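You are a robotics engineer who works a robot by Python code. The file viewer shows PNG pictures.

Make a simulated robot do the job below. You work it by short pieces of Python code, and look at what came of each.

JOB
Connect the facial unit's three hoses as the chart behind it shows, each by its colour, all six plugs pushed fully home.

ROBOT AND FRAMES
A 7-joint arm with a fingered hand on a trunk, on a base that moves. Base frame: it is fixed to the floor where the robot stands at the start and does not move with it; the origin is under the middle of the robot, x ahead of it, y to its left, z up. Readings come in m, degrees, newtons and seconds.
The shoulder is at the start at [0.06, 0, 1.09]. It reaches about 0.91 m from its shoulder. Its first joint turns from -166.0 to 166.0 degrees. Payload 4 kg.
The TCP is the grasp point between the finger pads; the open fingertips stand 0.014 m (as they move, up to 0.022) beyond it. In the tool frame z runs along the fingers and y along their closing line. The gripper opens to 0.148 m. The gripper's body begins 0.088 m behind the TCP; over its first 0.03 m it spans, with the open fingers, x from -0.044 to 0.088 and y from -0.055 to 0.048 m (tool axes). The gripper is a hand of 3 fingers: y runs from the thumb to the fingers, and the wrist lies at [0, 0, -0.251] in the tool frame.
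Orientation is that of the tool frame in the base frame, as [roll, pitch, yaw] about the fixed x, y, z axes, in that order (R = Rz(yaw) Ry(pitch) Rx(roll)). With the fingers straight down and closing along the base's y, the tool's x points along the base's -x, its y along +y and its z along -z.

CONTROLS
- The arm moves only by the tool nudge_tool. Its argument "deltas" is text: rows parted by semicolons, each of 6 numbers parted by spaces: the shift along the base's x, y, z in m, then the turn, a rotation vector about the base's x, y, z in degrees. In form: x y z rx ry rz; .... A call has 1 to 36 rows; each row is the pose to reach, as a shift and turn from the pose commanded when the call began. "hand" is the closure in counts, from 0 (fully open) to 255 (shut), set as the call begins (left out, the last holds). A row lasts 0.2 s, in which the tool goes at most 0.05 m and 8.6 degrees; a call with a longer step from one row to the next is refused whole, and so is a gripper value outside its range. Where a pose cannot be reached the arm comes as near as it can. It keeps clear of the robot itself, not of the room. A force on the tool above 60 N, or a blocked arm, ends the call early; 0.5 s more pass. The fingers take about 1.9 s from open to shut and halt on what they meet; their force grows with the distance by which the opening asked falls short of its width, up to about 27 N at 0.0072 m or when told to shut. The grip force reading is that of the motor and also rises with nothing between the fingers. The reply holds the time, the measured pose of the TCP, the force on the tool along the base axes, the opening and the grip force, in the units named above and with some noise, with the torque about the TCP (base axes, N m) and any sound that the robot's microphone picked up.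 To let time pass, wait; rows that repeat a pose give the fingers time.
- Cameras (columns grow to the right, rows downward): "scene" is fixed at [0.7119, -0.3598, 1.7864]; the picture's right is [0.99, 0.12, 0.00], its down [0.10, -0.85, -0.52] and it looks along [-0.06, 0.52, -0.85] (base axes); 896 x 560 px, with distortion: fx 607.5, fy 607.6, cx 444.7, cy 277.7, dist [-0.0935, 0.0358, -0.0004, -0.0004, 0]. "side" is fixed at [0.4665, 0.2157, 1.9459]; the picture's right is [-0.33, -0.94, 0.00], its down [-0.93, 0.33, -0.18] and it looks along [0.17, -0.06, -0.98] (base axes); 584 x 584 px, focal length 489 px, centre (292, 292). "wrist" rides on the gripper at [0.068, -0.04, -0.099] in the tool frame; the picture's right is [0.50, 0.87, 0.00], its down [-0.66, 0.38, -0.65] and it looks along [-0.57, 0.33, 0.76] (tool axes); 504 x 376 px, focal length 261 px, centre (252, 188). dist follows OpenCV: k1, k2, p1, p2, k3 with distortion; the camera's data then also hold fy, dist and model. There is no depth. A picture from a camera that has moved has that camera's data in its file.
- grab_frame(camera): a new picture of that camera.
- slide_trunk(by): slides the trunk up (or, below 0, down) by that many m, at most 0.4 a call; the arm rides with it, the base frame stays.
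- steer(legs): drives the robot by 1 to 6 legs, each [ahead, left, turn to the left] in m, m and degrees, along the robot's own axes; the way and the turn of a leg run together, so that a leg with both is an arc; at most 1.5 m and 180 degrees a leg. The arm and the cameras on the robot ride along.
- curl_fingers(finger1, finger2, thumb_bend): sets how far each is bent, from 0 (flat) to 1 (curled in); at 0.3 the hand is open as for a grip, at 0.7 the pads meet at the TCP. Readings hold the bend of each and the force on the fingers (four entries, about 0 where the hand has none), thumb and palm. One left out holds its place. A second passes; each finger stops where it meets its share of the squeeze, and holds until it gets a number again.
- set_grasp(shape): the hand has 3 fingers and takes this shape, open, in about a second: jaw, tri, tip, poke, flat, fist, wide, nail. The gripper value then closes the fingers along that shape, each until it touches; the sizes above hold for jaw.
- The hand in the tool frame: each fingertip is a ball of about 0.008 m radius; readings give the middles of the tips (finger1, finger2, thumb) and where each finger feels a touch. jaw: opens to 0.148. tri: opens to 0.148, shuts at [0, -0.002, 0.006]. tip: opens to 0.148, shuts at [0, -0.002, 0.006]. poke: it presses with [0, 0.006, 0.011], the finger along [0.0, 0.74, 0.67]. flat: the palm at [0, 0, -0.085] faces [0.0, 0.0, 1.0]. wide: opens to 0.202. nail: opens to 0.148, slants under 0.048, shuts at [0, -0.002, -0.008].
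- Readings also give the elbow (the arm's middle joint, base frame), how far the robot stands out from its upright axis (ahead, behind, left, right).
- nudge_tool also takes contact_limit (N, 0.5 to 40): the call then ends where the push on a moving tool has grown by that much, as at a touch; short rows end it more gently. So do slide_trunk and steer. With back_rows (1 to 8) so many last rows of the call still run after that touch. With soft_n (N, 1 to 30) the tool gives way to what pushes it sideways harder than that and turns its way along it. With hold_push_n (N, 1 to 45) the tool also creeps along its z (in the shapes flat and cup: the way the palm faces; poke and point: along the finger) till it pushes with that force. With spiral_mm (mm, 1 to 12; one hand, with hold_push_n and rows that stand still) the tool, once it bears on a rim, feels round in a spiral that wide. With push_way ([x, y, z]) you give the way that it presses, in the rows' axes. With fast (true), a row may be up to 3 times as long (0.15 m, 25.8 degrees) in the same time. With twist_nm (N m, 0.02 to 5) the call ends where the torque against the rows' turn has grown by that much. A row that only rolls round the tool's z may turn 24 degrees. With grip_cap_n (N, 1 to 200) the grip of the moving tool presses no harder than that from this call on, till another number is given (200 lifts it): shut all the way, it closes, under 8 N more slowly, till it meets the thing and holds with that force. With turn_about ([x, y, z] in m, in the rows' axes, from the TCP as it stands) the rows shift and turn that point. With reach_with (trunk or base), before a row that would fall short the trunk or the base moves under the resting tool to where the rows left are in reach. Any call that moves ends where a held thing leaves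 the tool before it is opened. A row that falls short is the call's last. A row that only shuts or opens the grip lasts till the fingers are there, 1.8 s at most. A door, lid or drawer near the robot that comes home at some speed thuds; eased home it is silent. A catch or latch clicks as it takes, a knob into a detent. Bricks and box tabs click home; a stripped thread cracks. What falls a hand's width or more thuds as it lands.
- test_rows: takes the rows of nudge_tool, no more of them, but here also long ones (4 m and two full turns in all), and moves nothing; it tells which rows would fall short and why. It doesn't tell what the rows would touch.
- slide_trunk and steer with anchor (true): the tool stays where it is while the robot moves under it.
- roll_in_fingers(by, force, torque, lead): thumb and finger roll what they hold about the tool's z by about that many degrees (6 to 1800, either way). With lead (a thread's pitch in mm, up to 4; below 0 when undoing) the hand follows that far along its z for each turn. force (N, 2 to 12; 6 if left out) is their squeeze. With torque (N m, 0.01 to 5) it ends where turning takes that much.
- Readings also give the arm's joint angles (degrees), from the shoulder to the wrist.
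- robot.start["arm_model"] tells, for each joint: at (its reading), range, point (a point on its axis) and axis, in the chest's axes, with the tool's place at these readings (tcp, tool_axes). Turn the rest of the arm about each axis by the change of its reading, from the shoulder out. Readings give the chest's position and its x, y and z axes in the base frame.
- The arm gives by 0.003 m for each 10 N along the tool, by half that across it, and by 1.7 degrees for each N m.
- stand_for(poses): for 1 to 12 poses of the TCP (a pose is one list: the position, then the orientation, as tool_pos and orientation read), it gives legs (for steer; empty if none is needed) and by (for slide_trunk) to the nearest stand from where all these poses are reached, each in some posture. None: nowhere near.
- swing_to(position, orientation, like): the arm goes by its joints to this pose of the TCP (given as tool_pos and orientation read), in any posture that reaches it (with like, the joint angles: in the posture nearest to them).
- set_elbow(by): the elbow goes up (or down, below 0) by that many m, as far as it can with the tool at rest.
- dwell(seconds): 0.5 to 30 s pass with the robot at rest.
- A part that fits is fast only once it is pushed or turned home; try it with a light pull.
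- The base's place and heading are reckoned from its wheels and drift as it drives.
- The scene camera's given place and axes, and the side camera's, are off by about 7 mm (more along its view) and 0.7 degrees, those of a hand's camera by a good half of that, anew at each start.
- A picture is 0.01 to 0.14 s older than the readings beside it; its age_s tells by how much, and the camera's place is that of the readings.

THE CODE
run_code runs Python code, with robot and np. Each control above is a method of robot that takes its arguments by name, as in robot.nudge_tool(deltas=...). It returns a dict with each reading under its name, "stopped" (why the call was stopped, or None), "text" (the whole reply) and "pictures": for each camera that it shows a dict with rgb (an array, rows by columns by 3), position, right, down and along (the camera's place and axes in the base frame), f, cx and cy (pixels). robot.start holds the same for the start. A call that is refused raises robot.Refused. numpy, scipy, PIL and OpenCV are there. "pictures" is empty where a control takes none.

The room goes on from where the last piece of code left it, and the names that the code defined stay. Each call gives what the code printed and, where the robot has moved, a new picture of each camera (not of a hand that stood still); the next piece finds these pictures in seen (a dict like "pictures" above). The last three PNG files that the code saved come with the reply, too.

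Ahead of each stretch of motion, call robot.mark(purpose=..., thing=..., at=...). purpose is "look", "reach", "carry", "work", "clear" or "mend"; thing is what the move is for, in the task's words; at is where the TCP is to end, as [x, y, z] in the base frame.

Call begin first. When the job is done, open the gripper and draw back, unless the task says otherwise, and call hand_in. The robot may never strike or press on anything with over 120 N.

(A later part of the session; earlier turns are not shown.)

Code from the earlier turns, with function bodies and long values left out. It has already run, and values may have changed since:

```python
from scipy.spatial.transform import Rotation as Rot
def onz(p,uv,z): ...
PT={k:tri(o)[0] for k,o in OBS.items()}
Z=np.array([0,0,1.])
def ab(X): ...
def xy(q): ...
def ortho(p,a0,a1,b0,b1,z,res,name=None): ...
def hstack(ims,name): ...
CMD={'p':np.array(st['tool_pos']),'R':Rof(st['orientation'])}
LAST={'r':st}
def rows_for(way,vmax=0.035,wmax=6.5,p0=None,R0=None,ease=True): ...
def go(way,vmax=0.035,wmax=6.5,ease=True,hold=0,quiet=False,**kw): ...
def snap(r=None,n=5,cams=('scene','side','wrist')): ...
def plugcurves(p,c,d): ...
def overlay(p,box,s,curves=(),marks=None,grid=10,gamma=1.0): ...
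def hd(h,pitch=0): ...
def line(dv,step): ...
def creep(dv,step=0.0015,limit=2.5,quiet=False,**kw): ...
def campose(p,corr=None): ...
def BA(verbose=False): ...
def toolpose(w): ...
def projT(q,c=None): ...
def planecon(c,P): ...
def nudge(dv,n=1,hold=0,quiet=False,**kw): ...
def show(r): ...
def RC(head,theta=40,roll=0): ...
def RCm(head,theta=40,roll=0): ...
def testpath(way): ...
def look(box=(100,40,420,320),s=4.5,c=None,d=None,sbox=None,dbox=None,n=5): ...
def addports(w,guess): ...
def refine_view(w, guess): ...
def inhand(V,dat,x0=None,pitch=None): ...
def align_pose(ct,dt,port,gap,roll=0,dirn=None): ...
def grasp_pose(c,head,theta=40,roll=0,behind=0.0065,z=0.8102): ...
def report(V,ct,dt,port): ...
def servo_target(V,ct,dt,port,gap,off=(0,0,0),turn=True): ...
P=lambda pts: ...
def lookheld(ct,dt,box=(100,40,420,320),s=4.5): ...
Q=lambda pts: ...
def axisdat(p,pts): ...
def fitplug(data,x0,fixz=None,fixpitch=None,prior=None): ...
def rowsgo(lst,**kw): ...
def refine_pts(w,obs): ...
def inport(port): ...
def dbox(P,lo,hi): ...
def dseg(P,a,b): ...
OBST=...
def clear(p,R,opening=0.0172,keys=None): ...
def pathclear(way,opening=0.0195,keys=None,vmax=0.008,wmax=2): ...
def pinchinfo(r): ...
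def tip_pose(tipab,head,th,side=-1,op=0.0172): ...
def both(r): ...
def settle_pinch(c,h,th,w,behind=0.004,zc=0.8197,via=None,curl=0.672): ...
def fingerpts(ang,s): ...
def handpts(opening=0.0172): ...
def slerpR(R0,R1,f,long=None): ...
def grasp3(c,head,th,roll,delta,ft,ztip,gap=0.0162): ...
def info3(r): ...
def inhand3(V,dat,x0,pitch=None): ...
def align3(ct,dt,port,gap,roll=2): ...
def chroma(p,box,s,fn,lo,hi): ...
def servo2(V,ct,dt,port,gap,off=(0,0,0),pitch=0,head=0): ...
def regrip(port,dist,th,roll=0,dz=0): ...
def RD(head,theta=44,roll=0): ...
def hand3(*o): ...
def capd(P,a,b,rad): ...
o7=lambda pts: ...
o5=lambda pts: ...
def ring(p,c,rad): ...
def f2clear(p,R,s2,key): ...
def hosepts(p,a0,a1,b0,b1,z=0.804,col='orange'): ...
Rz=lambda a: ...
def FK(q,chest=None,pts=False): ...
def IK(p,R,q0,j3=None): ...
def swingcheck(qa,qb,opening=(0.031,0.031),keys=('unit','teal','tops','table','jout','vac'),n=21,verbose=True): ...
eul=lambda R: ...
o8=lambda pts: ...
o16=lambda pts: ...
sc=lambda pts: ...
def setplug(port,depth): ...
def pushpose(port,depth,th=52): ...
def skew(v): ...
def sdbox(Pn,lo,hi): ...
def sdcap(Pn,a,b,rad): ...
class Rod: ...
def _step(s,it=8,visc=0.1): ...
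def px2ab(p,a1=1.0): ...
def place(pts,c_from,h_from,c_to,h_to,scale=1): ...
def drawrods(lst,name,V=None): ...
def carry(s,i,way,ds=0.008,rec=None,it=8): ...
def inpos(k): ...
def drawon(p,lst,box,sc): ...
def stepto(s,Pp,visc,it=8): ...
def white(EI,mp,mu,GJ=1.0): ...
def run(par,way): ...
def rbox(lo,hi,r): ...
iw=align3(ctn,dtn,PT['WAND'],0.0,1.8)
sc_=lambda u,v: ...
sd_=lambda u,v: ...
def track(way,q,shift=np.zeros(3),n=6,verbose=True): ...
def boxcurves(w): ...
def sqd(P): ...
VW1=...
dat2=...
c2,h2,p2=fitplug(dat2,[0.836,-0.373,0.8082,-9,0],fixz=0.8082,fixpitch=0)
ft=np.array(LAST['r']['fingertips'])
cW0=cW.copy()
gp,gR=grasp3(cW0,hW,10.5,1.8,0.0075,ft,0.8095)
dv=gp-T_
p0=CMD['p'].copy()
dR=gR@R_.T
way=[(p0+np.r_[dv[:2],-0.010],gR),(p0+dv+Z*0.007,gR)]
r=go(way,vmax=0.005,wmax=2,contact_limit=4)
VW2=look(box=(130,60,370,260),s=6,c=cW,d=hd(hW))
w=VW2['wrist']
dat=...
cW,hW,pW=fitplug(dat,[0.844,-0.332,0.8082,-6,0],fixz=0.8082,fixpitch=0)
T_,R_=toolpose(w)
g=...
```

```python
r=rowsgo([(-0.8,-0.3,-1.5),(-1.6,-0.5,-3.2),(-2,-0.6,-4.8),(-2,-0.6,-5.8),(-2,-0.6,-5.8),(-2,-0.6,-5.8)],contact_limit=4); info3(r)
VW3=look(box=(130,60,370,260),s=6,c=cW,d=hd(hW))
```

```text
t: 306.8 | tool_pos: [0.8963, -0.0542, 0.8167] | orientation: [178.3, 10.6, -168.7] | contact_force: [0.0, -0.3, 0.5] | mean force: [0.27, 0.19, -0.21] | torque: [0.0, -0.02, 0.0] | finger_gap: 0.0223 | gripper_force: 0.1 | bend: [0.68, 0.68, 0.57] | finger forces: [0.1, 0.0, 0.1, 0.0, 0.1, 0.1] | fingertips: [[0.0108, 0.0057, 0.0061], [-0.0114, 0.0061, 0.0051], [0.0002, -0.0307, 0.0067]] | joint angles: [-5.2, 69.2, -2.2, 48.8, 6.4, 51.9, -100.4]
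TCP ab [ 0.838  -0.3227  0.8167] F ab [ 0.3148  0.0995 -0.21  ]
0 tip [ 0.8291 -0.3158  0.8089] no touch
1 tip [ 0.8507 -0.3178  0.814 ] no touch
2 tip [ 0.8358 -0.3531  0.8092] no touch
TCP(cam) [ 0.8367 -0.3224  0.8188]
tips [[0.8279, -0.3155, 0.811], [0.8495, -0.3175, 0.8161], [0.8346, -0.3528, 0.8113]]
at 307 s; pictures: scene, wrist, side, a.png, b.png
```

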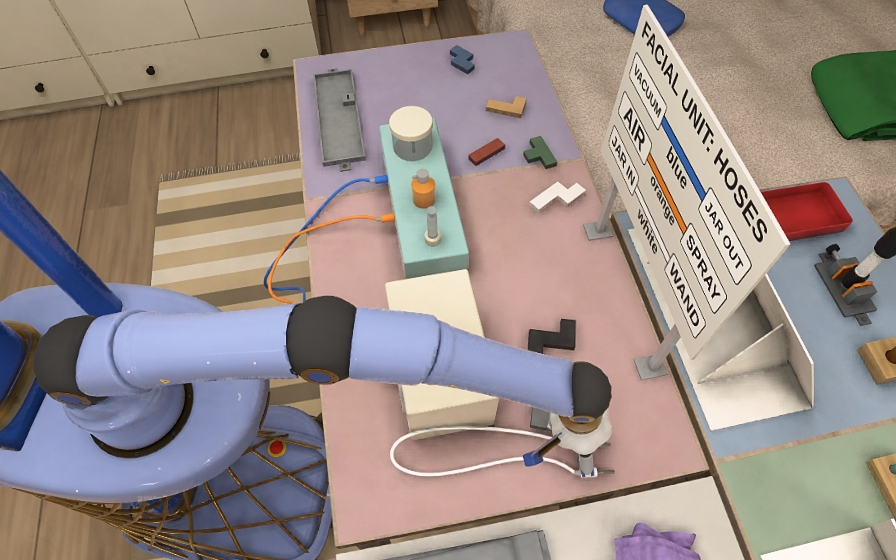

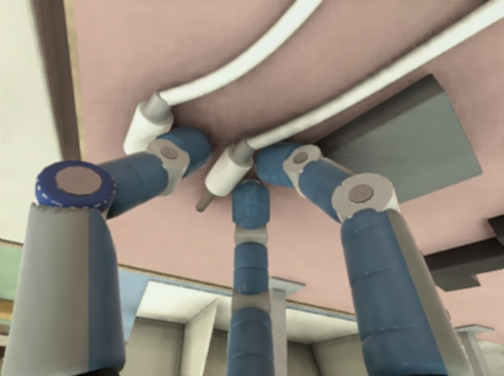

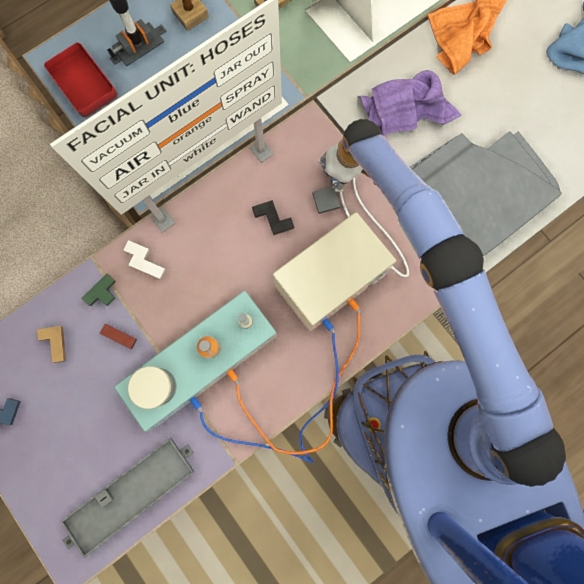

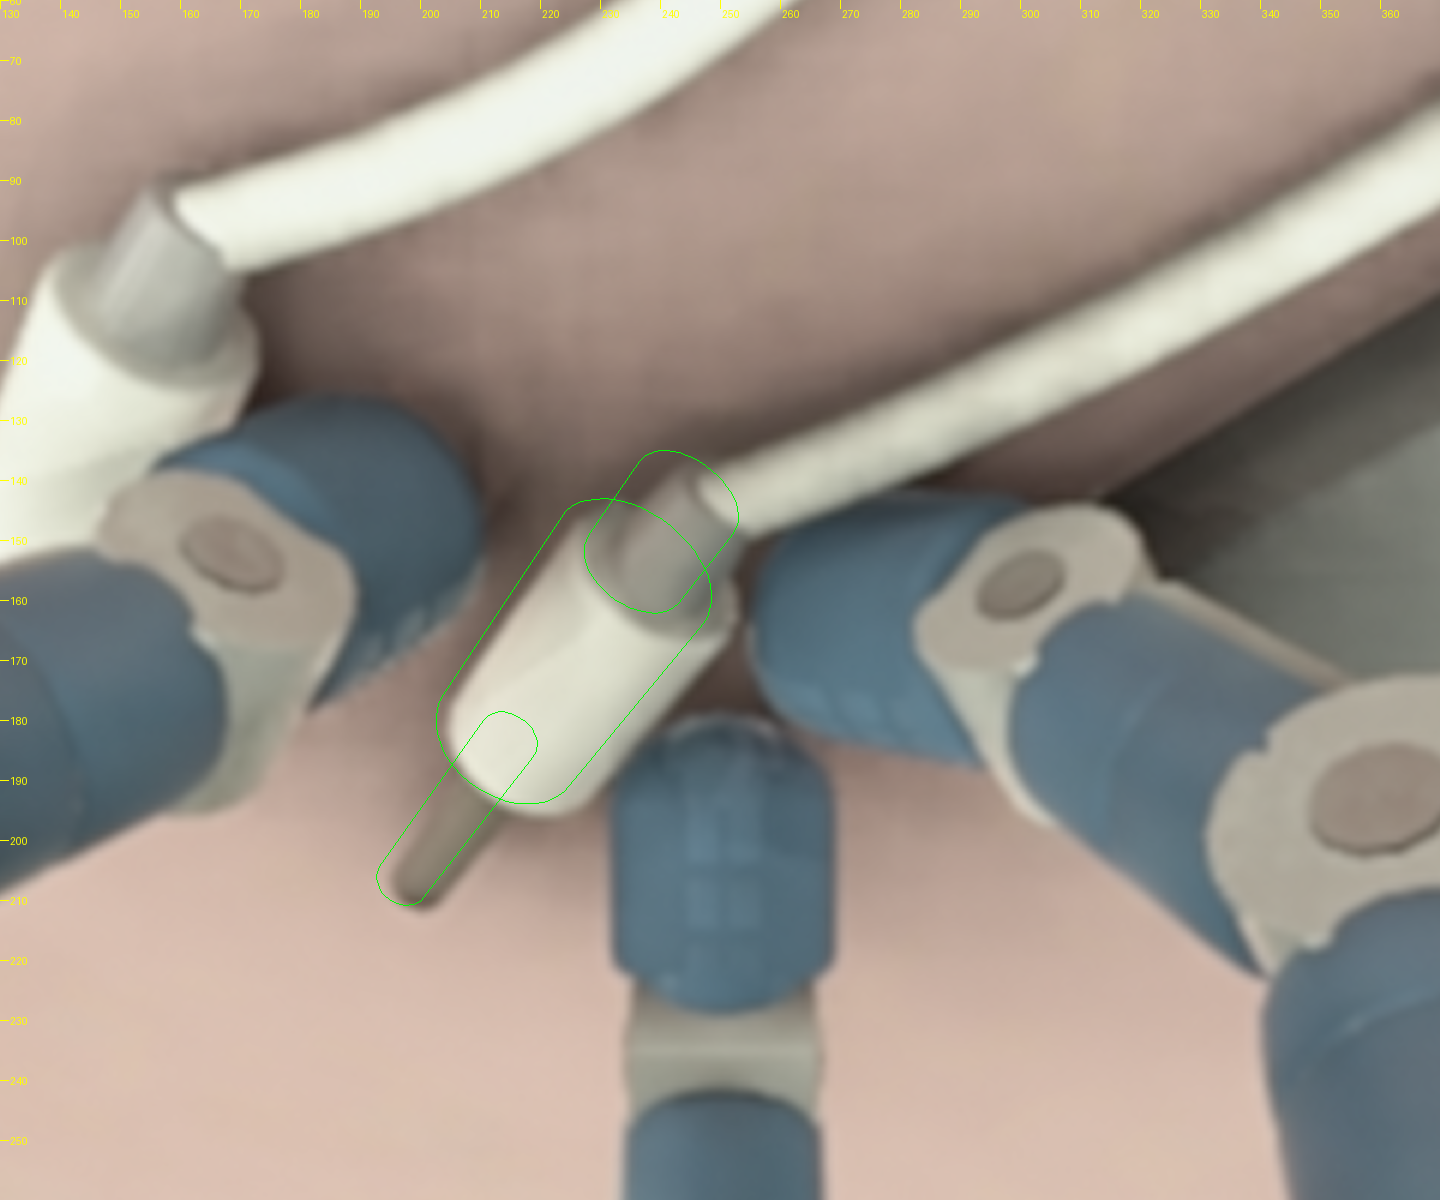

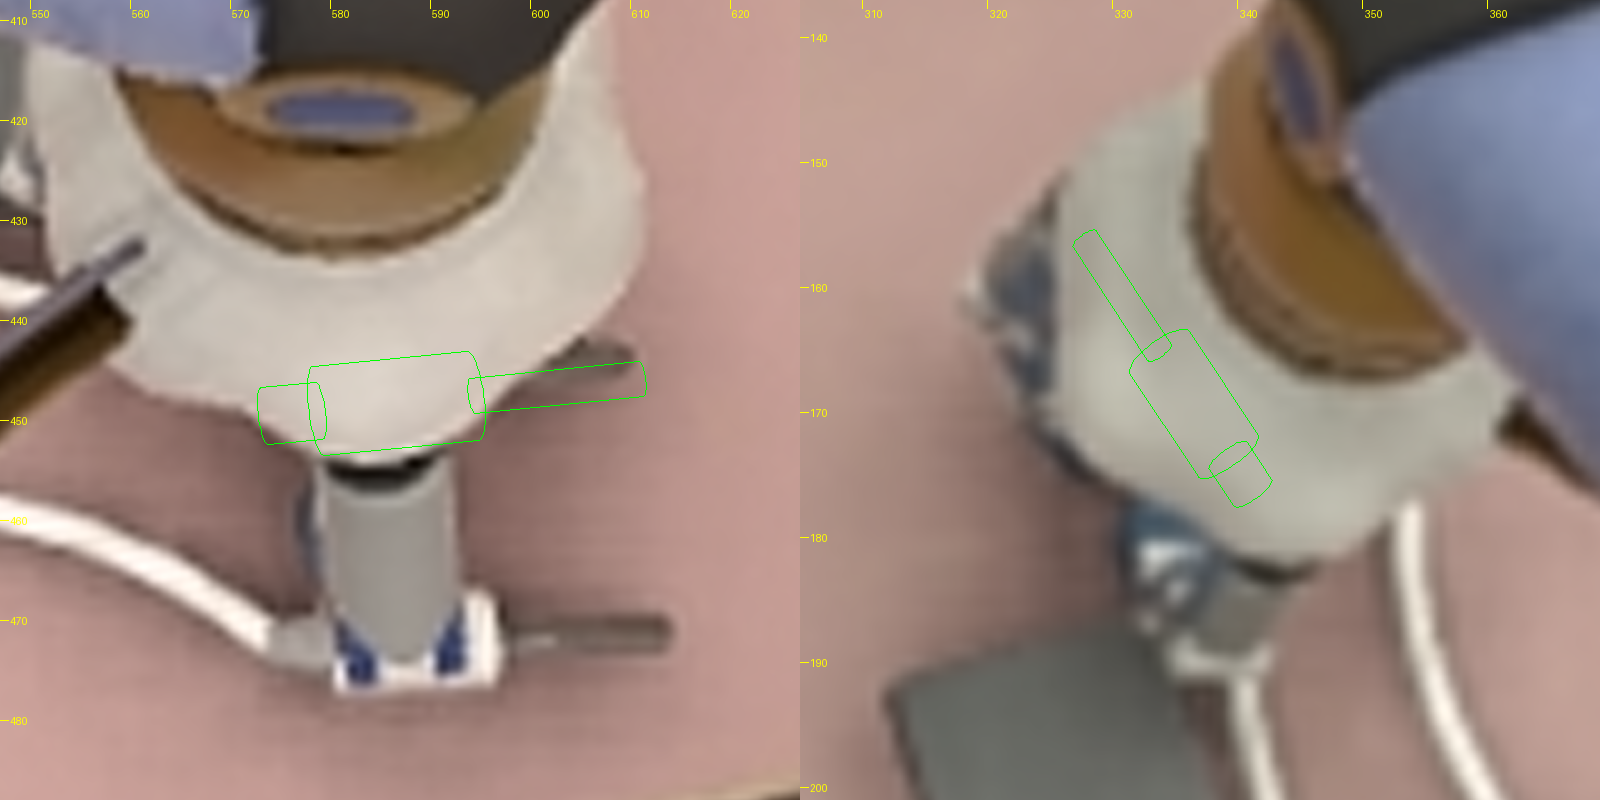

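```python
for q_,zs in [([-4.4,65.55,-0.05,50.85,3.75,53.35,-99.2],(0.8468,0.8472,0.8468)),([-4.4,69.1,0.1,47.7,3.6,52.9,-99.1],(0.8226,0.8237)),([-5.2,69.2,-2.2,48.8,6.4,51.9,-100.4],(0.8167,0.8188))]:
    print(ab(FK(np.array(q_))[0]).round(4),zs)
w=VW3['wrist']
dat=[(w,'b',Q([(562,538),(515,602),(470,668),(449,725),(466,778),(520,812),(565,812),(605,778),(665,706),(715,652)])),(w,'p',Q([(445,803),(410,852),(485,838),(452,885),(422,909),(393,888)]))]
T_,R_=toolpose(w)
for dz in (0,0.001,0.002):
    c_,h_,p_=fitplug(dat,[0.844,-0.332,0.8082,-6,0],fixz=0.8080+dz,fixpitch=0); print('in tool',R_.T@(c_-T_),R_.T@hd(h_))
# earlier wrist views at grasp height
for k,v in list(globals().items()):
    if isinstance(v,dict) and 'wrist' in v and isinstance(v['wrist'],dict) and 'position' in v['wrist']:
        try:
            T2,R2_=toolpose(v['wrist'])
            if T2[2]<0.8215: print(k,ab(T2).round(4),v['wrist'].get('rd',{}).get('bend'),v['wrist'].get('rd',{}).get('t'))
        except Exception as e: pass
```

```text
[ 0.8355 -0.3217  0.8391] (0.8468, 0.8472, 0.8468)
[ 0.8409 -0.3223  0.8169] (0.8226, 0.8237)
[ 0.838  -0.3229  0.8101] (0.8167, 0.8188)
plug [ 0.8457 -0.333   0.8087 -5.6602 -0.5379] sd [0.0006 0.0001 0.0004 0.2985 0.3991] res [ 1.   1.5  1.6  0.1  0.2  0.1  0.6  1.2  1.1  1.7 -0.2 -0.2 -0.5  0.  -0.4 -0.4  0.9 -0.5]
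in tool [-0.008  -0.01    0.0115] [-0.9833  0.0036  0.1822]
plug [ 0.8445 -0.3332  0.8096 -5.6239 -0.6391] sd [0.0006 0.0001 0.0004 0.2975 0.397 ] res [ 0.8  1.4  1.5  0.   0.2  0.1  0.5  1.   1.   1.6 -0.2 -0.3 -0.5 -0.  -0.5 -0.5  0.7 -0.6]
in tool [-0.007  -0.0103  0.0104] [-0.9832  0.0042  0.1822]
plug [ 0.8433 -0.3334  0.8105 -5.5873 -0.7326] sd [0.0006 0.0001 0.0004 0.2966 0.3954] res [ 0.7  1.2  1.3 -0.   0.3  0.1  0.5  0.9  0.8  1.4 -0.2 -0.3 -0.6 -0.1 -0.5 -0.5  0.6 -0.7]
in tool [-0.006  -0.0106  0.0093] [-0.9832  0.0049  0.1823]
seen [ 0.8367 -0.3224  0.8188] None None
V6 [ 0.4792 -0.019   0.8204] [0.69, 0.7, 0.56] 11.0
V7 [ 0.4789 -0.0188  0.821 ] [0.7, 0.69, 0.68] 14.2
V12 [ 0.4684 -0.0292  0.821 ] [0.67, 0.67, 1.0] 25.6
V23 [0.565  0.1989 0.8206] [0.64, 0.64, 1.0] 51.7
V24 [0.5639 0.1998 0.8207] [0.67, 0.65, 1.0] 52.9
VW3 [ 0.8367 -0.3224  0.8188] [0.68, 0.68, 0.57] 306.8
at 307 s; pictures: none, as the robot has not moved
```

```python
r=robot.curl_fingers(thumb_bend=0.675); LAST['r']=r; show(r); info3(r)
VW4=lookheld(np.array([-0.0073,-0.008,0.0105]),np.array([-0.983,0,0.182]),box=(130,60,370,260),s=6)
```

```text
t: 308.6 | tool_pos: [0.8964, -0.0544, 0.8166] | orientation: [178.3, 10.6, -168.7] | contact_force: [-0.3, 1.3, 0.6] | mean force: [0.22, -0.11, 0.69] | torque: [0.03, -0.04, -0.01] | finger_gap: 0.0094 | gripper_force: 14.6 | bend: [0.68, 0.68, 0.65] | finger forces: [5.2, 8.4, 0.1, 0.0, 15.1, 0.0] | fingertips: [[0.0116, 0.0052, 0.0051], [-0.0106, 0.0071, 0.0057], [0.0, -0.0158, 0.0065]] | touch: [[0.01, -0.0008, 0.0068], [-0.01, 0.0021, 0.0097], [0.0004, -0.0122, 0.0068]] | joint angles: [-5.2, 69.2, -2.2, 48.7, 6.4, 51.9, -100.5]
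TCP ab [ 0.838  -0.3229  0.8166] F ab [ 0.1764 -0.1714  0.69  ]
0 tip [ 0.8281 -0.3164  0.8096] touch [ 0.8294 -0.3226  0.8081] touch-tip tool [-1.6 -6.   1.7] up -1.6
1 tip [ 0.8501 -0.3169  0.8132] touch [ 0.8498 -0.3218  0.809 ] touch-tip tool [ 0.6 -5.   4. ] up -4.2
2 tip [ 0.8376 -0.3385  0.8098] touch [ 0.8376 -0.3349  0.8095] touch-tip tool [0.4 3.6 0.3] up -0.3
TCP(cam) [ 0.8368 -0.3228  0.8188]
scene origin 546.0 406.0
side origin 303.0 138.0
at 313 s; pictures: scene, wrist, side, a.png, b.png
```

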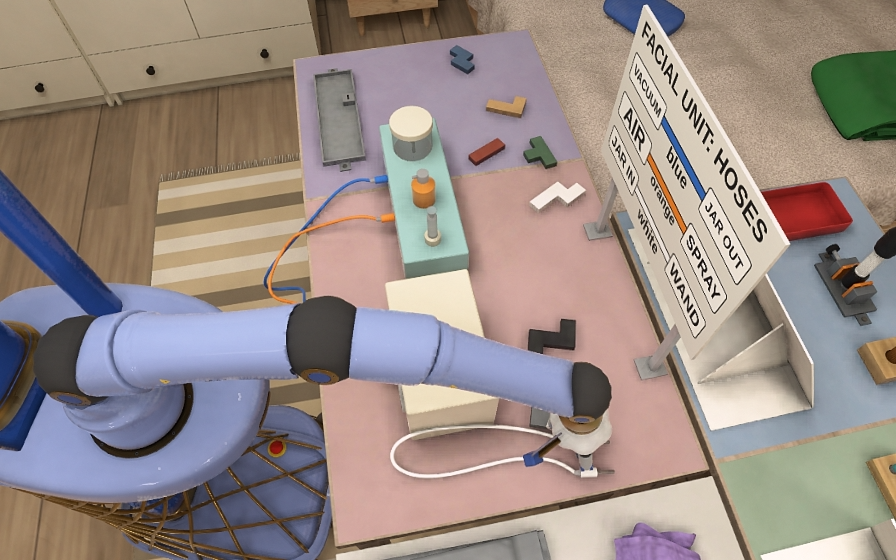

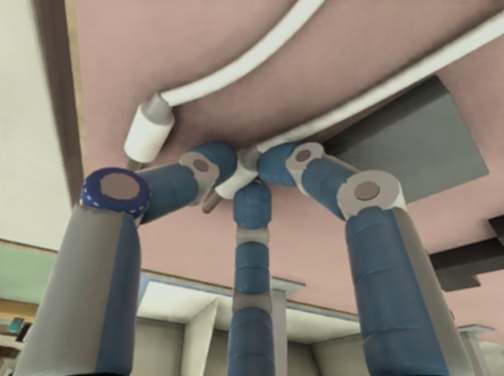

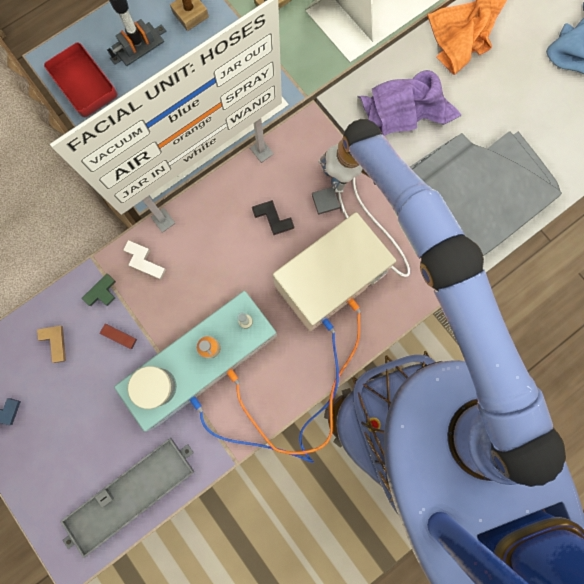

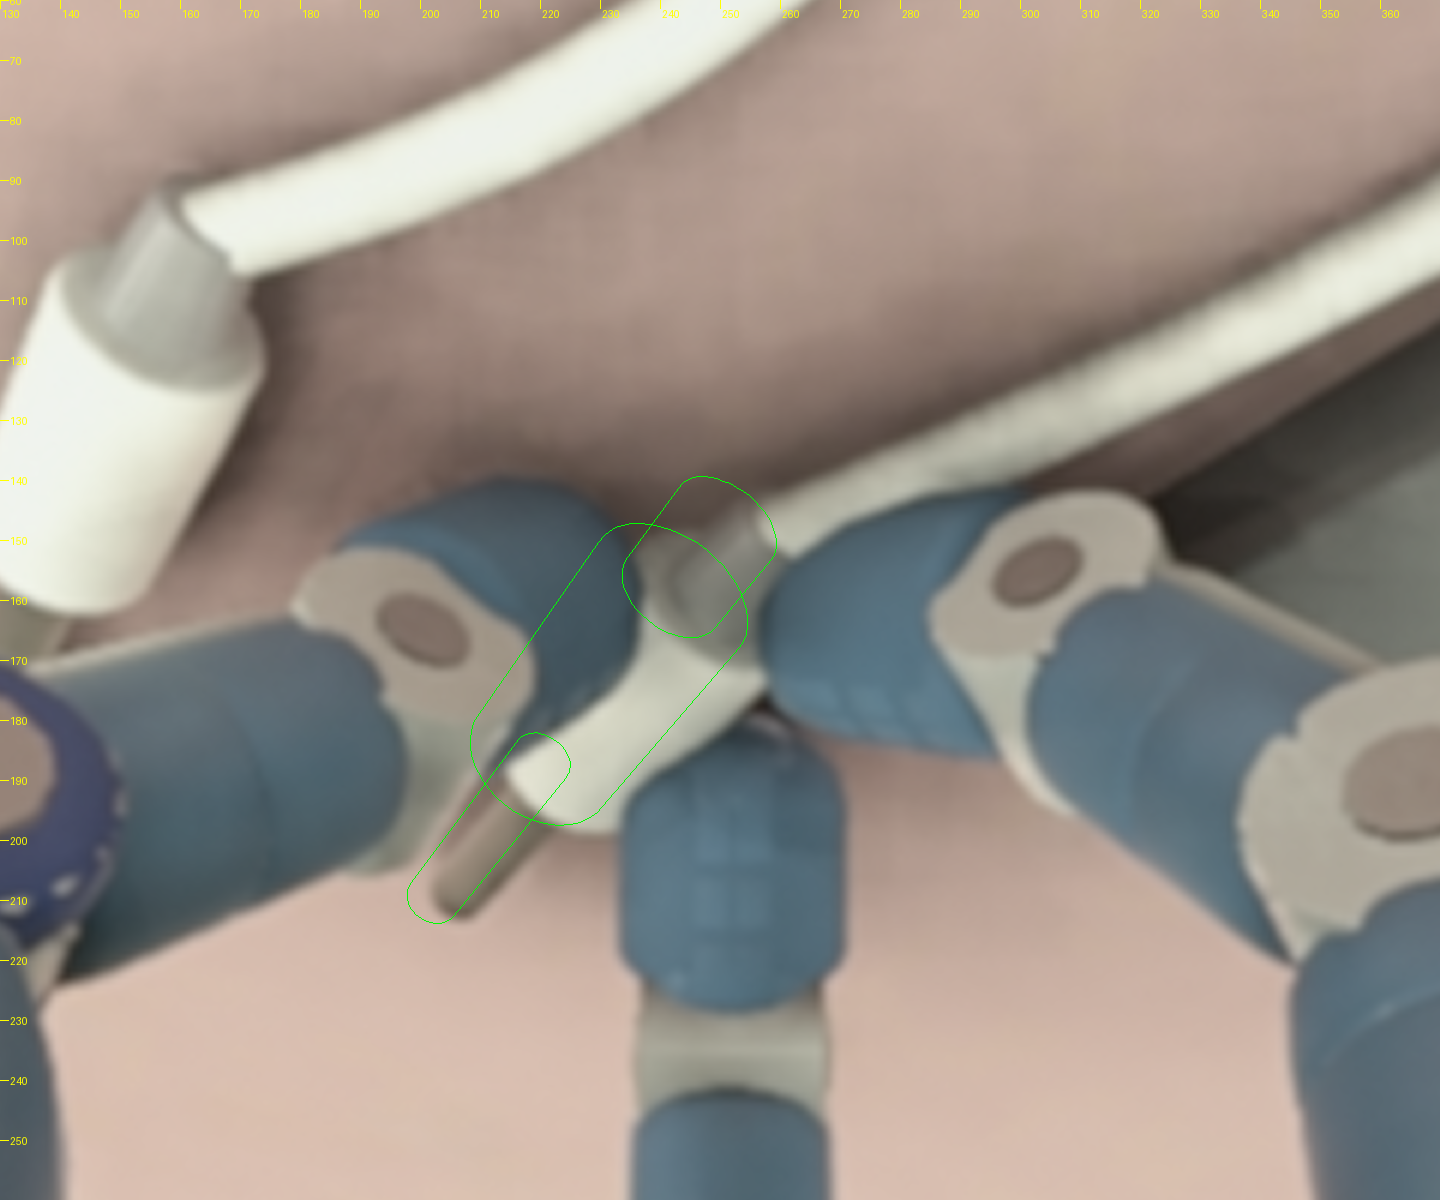

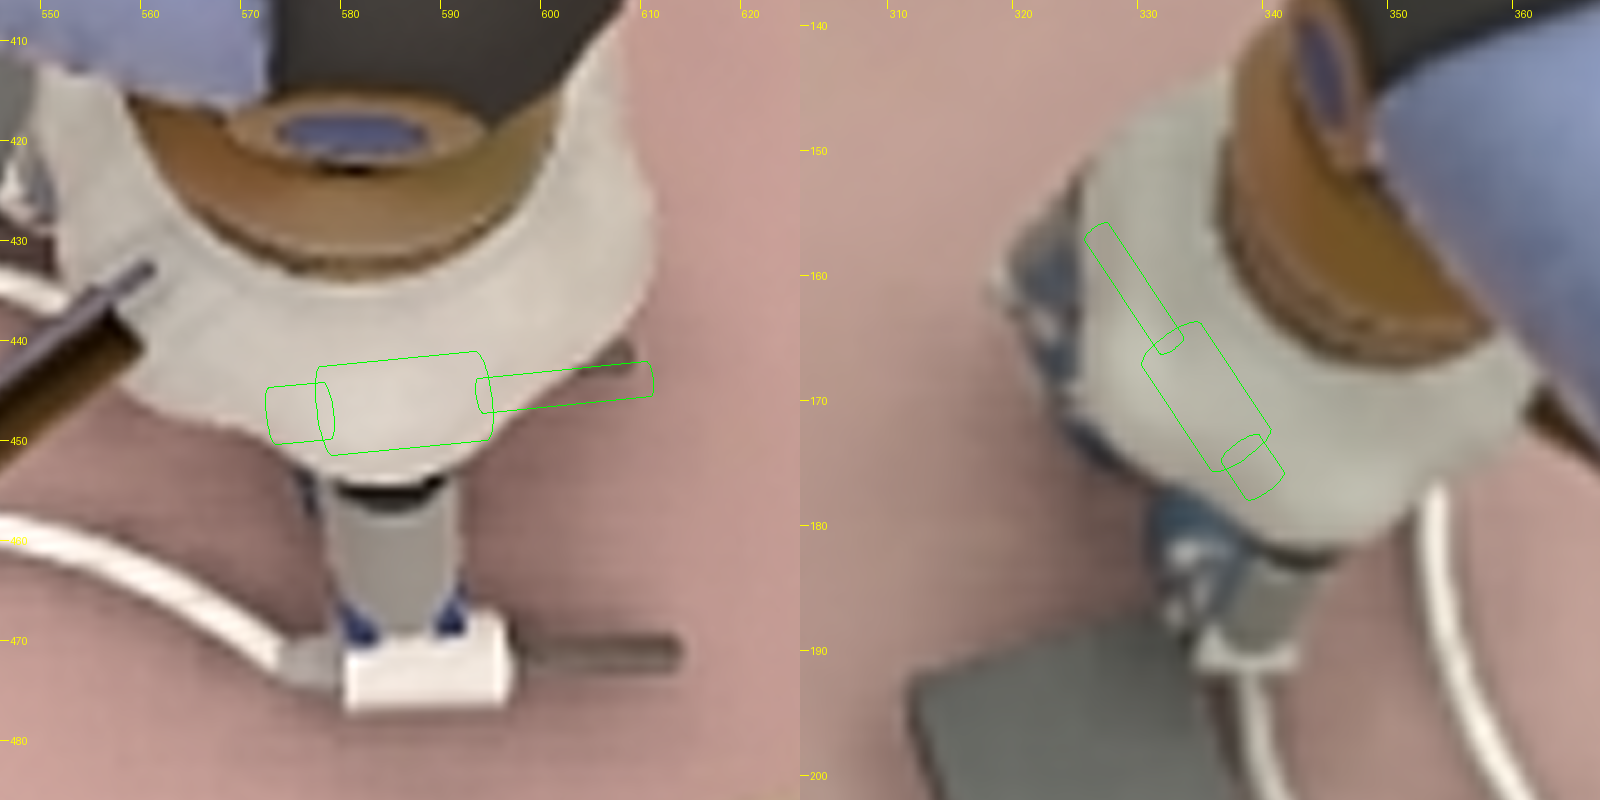

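```python
robot.mark(purpose='carry',thing='white hose, first plug to WAND',at=[float(x) for x in iw[0]])
r=rowsgo([(0,0,1.5),(0,0,4),(0,0,8),(0,0,14),(-1,0,22),(-2,0,31),(-4,-1,39),(-5,-1,43)]); info3(r)
VW5=lookheld(np.array([-0.0073,-0.0052,0.0105]),np.array([-0.983,-0.02,0.182]),box=(130,60,370,260),s=6)
```

```text
t: 314.9 | tool_pos: [0.8911, -0.0578, 0.8604] | orientation: [178.3, 10.6, -168.7] | contact_force: [0.3, -0.2, -0.7] | torque: [0.02, -0.01, 0.02] | finger_gap: 0.0093 | gripper_force: 14.2 | bend: [0.68, 0.68, 0.65] | finger forces: [5.2, 8.1, 0.0, 0.0, 15.2, 0.1] | fingertips: [[0.0116, 0.0052, 0.0051], [-0.0106, 0.0071, 0.0057], [0.0, -0.0158, 0.0065]] | touch: [[0.0096, -0.0005, 0.0072], [-0.0102, 0.0024, 0.0101], [-0.0002, -0.0117, 0.0075]] | joint angles: [-4.9, 63.6, -2.0, 52.2, 5.9, 54.0, -100.5]
TCP ab [ 0.8319 -0.3245  0.8604] F ab [ 0.2255 -0.2813 -0.7   ]
0 tip [ 0.8221 -0.3181  0.8534] touch [ 0.8238 -0.3239  0.8515] touch-tip tool [-2.  -5.7  2.1] up -1.9
1 tip [ 0.8441 -0.3186  0.857 ] touch [ 0.844  -0.3232  0.8524] touch-tip tool [ 0.4 -4.7  4.4] up -4.5
2 tip [ 0.8315 -0.3402  0.8536] touch [ 0.8323 -0.3361  0.8527] touch-tip tool [-0.2  4.1  1. ] up -0.8
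TCP(cam) [ 0.8316 -0.3242  0.861 ]
scene origin 548.0 399.0
side origin 306.0 132.0
at 315 s; pictures: scene, wrist, side, a.png, b.png
```

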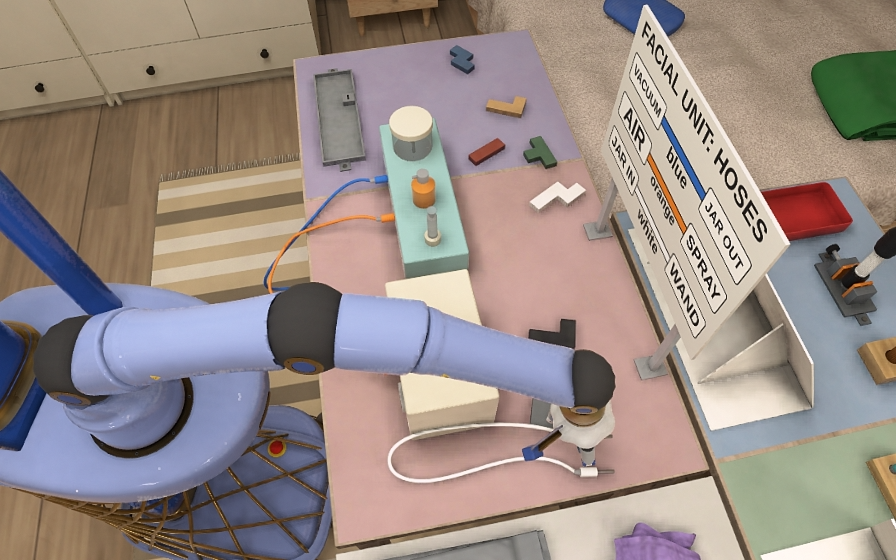

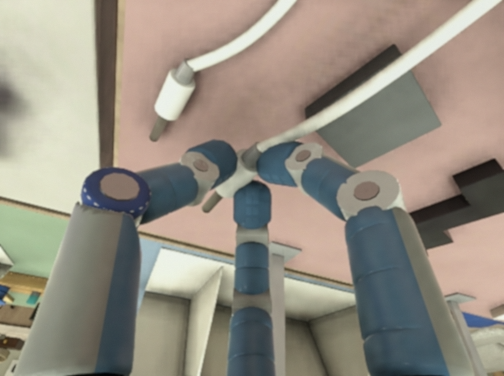

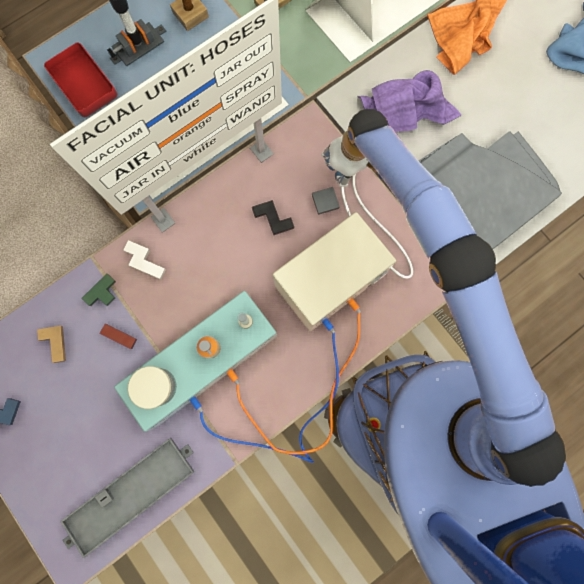

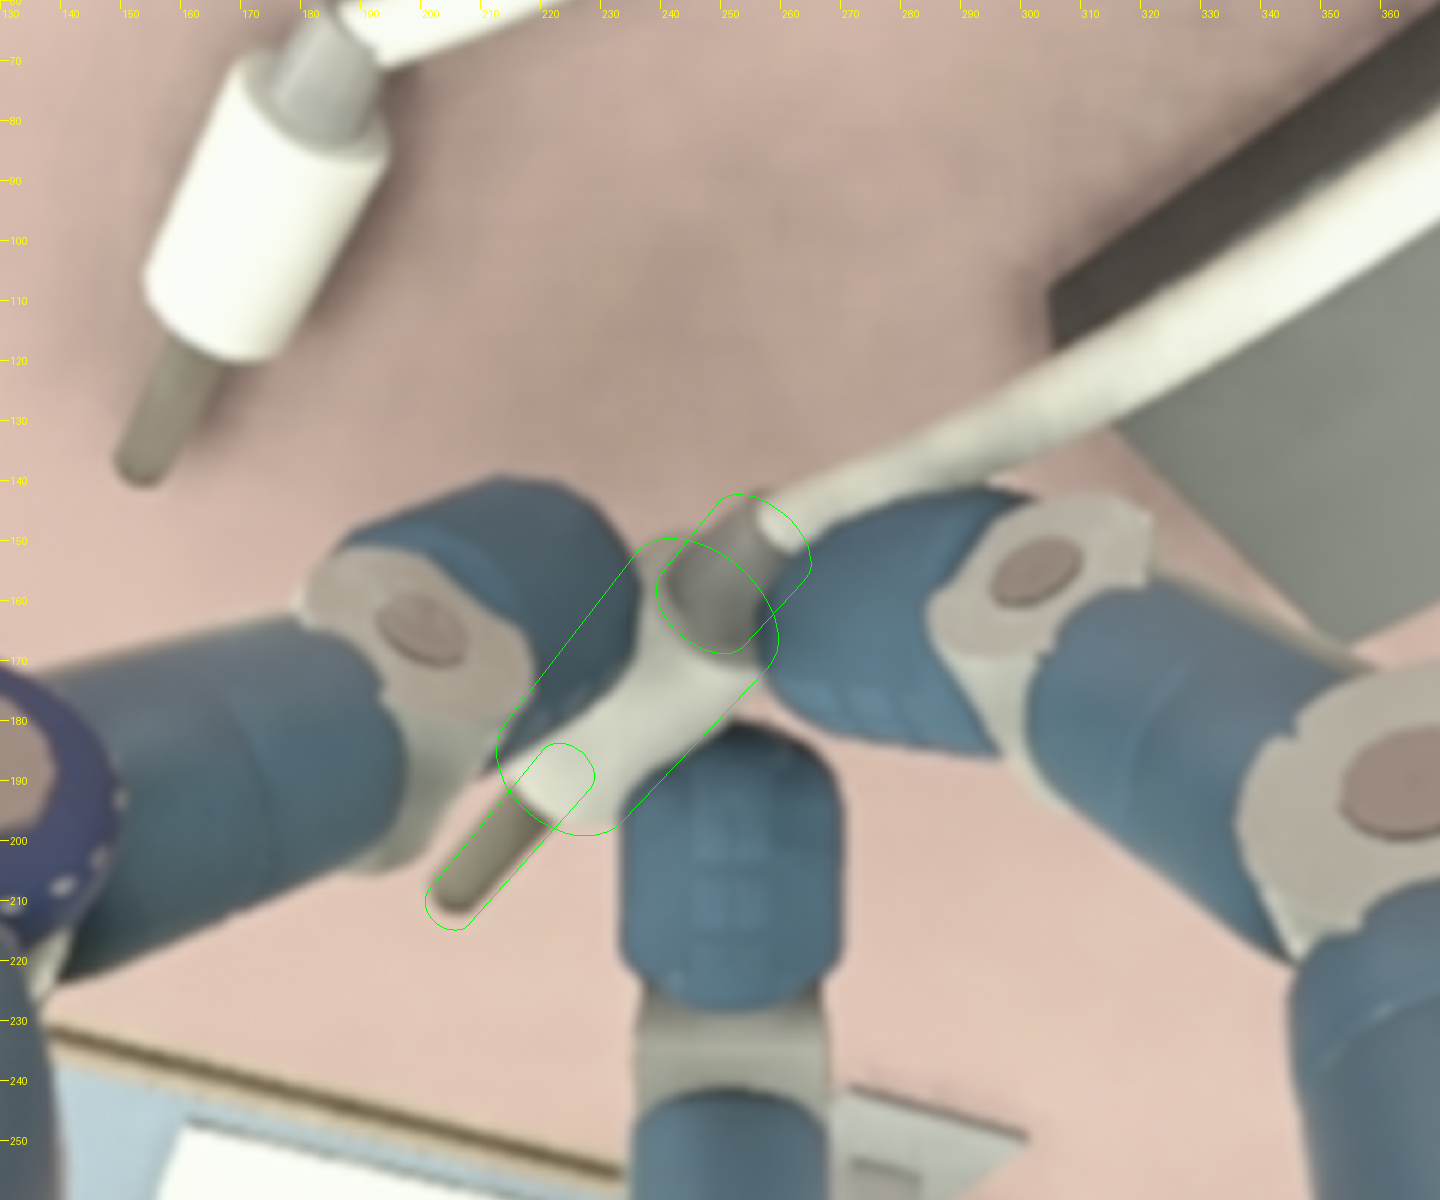

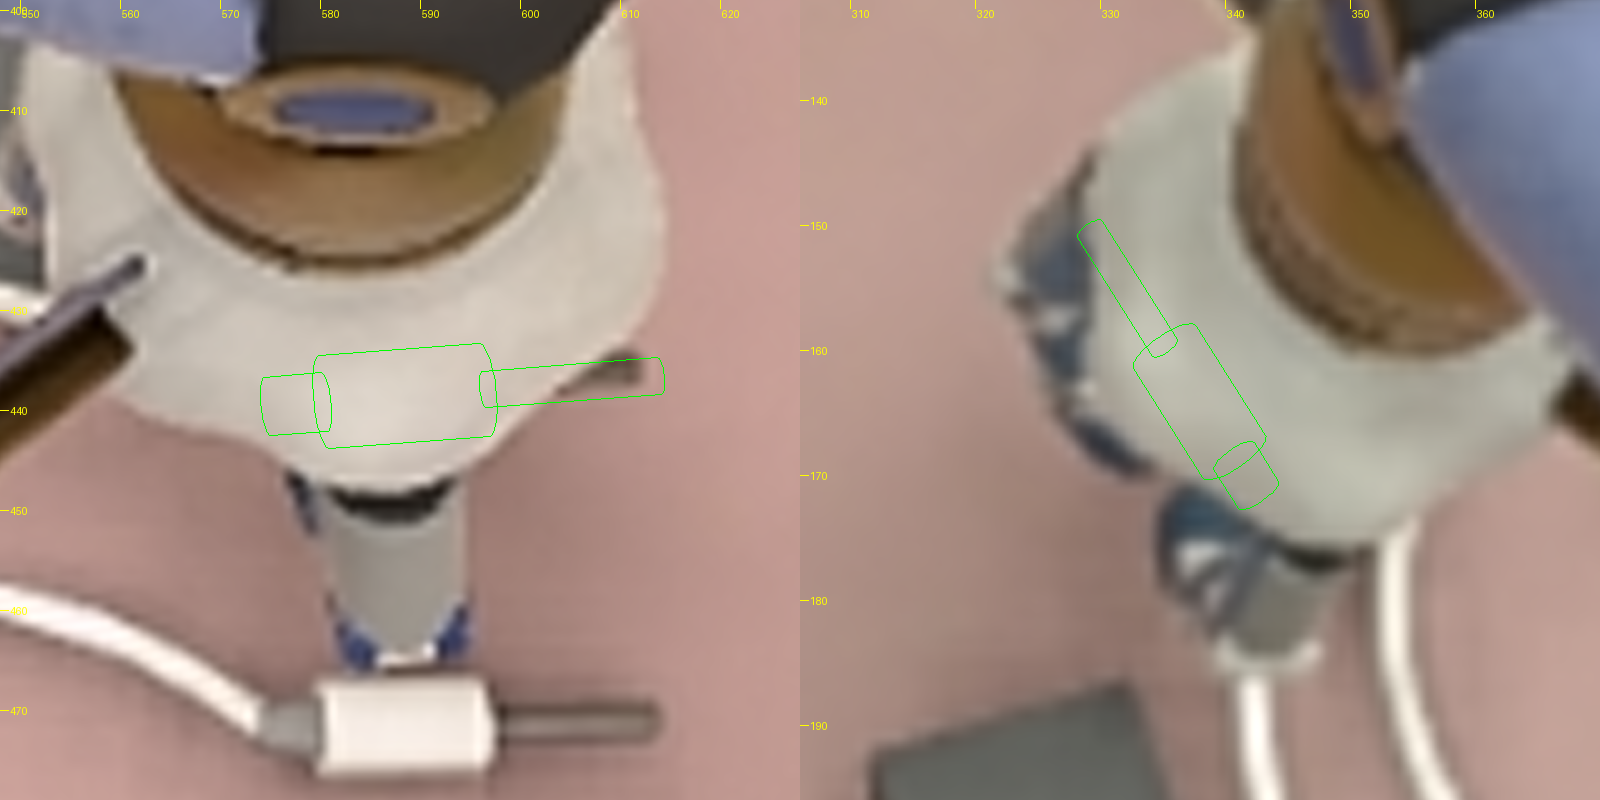

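```python
ct=np.array([-0.0065,-0.0050,0.0105]); dt=np.array([-0.983,-0.02,0.182]); dt/=np.linalg.norm(dt)
pI,RI=align3(ct,dt,PT['WAND'],0.012,1.8); print(ab(pI))
R0=CMD['R'].copy()
way=[(xy([0.74,-0.333,0.928]),slerpR(R0,RI,0.15)),(xy([0.575,-0.328,0.945]),slerpR(R0,RI,0.5)),(xy([0.497,-0.245,0.94]),slerpR(R0,RI,0.9)),(xy([0.492,-0.17,0.928]),RI)]
def pinclear(way,keys=('unit','teal','gauge','tops')):
    best={}
    for q in rows_for(way,0.006,2,ease=False):
        R=Rot.from_rotvec(np.radians(q[3:])).as_matrix()@CMD['R']; Pp=ab(CMD['p']+q[:3]+np.array([R@(ct+dt*s) for s in (0.012,0.041)]))
        for k in keys: best[k]=min(best.get(k,1e9),round(float(OBST[k](Pp).min()*1000-3),1))
    return best
tp_=testpath(way); cl=pathclear(way,(0.0125,0.0125,0.016),('unit','gauge','table','square')); pc=pinclear(way); print(tp_,cl,pc)
if 'every row' in tp_ and min(cl.values())>8 and min(pc.values())>8:
    r=go(way,vmax=0.018,wmax=3); info3(r)
    VW6=snap(n=3)
    hstack([drawon(VW6['scene'],[],(280,260,660,540),2),drawon(VW6['side'],[],(260,120,480,400),2)],'a.png')
```

```text
[0.5438 0.0727 0.8503]
every row is in reach {'unit': 27.9, 'gauge': 36.7, 'table': 49.3, 'square': 40.9} {'unit': 12.4, 'teal': 214.1, 'gauge': 12.8, 'tops': 238.4}
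t: 321.1 | tool_pos: [0.5206, -0.0146, 0.9272] | orientation: [177.8, 10.4, -161.3] | contact_force: [0.0, 0.3, -1.4] | torque: [0.02, -0.02, 0.04] | finger_gap: 0.0076 | gripper_force: 14.7 | bend: [0.69, 0.68, 0.65] | finger forces: [5.9, 8.8, 0.0, 0.0, 14.5, 0.0] | fingertips: [[0.0114, 0.0029, 0.0046], [-0.0102, 0.0061, 0.0058], [0.0002, -0.0158, 0.0053]] | touch: [[0.011, -0.0027, 0.011], [-0.0095, 0.0009, 0.0111], [0.0001, -0.0118, 0.0073]] | joint angles: [-5.0, 5.3, 12.8, 142.9, 2.8, 21.8, -93.6]
TCP ab [ 0.4918 -0.1713  0.9272] F ab [ 0.0907  0.286  -1.4   ]
0 tip [ 0.4814 -0.1685  0.9207] touch [ 0.483  -0.1738  0.9143] touch-tip tool [-0.4 -5.6  6.4] up -6.4
1 tip [ 0.5027 -0.1648  0.9236] touch [ 0.5031 -0.1698  0.918 ] touch-tip tool [ 0.7 -5.2  5.3] up -5.5
2 tip [ 0.493  -0.1869  0.9214] touch [ 0.4933 -0.1828  0.9196] touch-tip tool [-0.1  4.   2. ] up -1.8
at 321 s; pictures: scene, wrist, side, a.png
```

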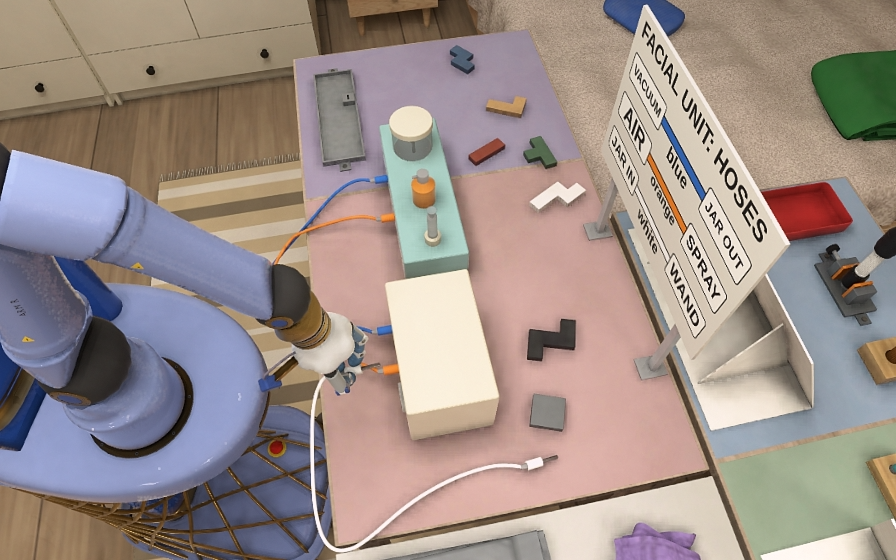

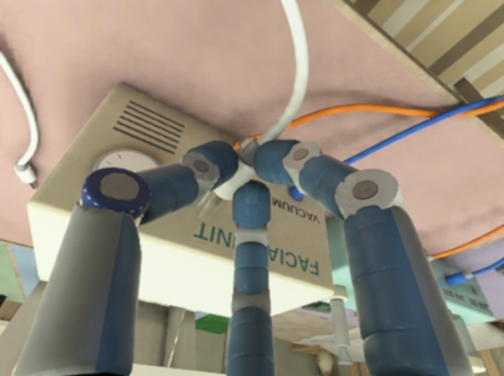

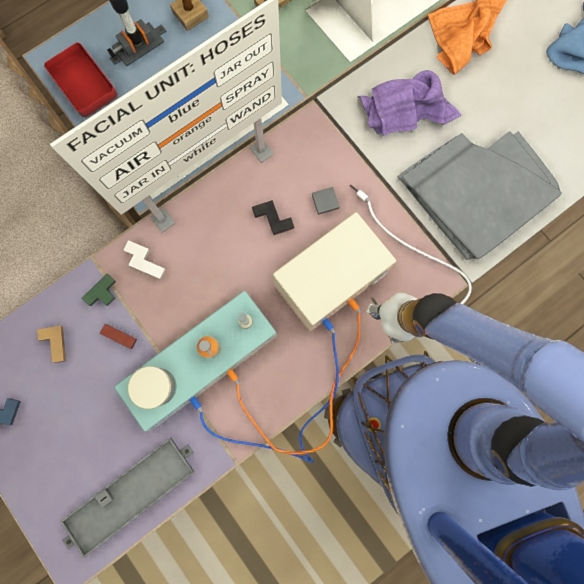

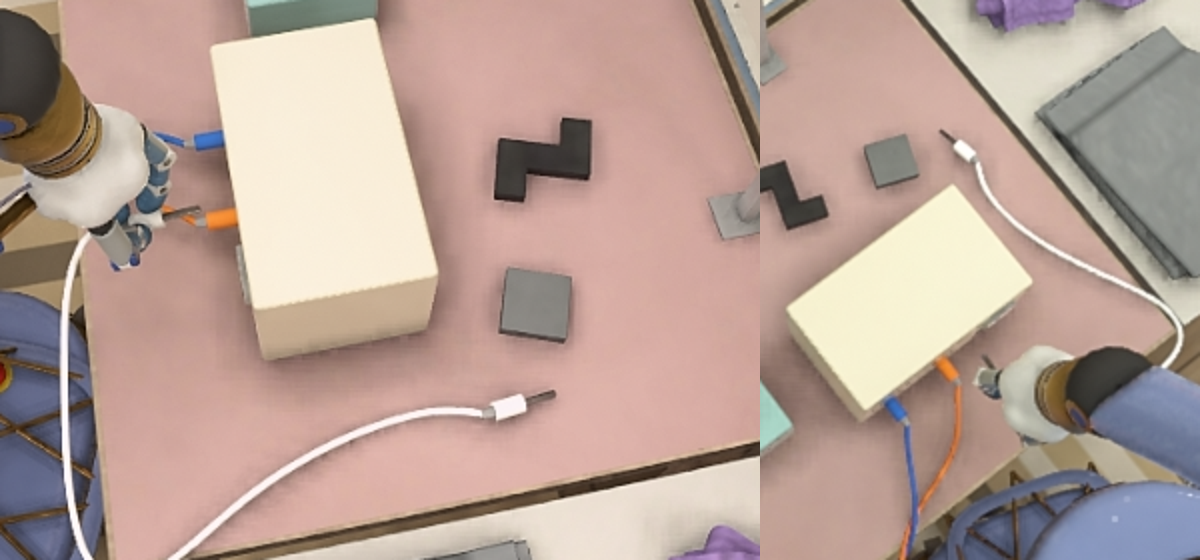

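```python
w=VW6['wrist']; T_,R_=toolpose(w)
overlay(w,(130,60,370,260),6,plugcurves(w,T_+R_@ct,R_@dt),gamma=0.8).save('a.png')
ims=[ortho(VW6[k],0.33,0.88,-0.48,-0.02,0.804,0.0007) for k in ('scene','side')]; hstack(ims,'b.png');
```

```text
at 321 s; pictures: a.png, b.png
```

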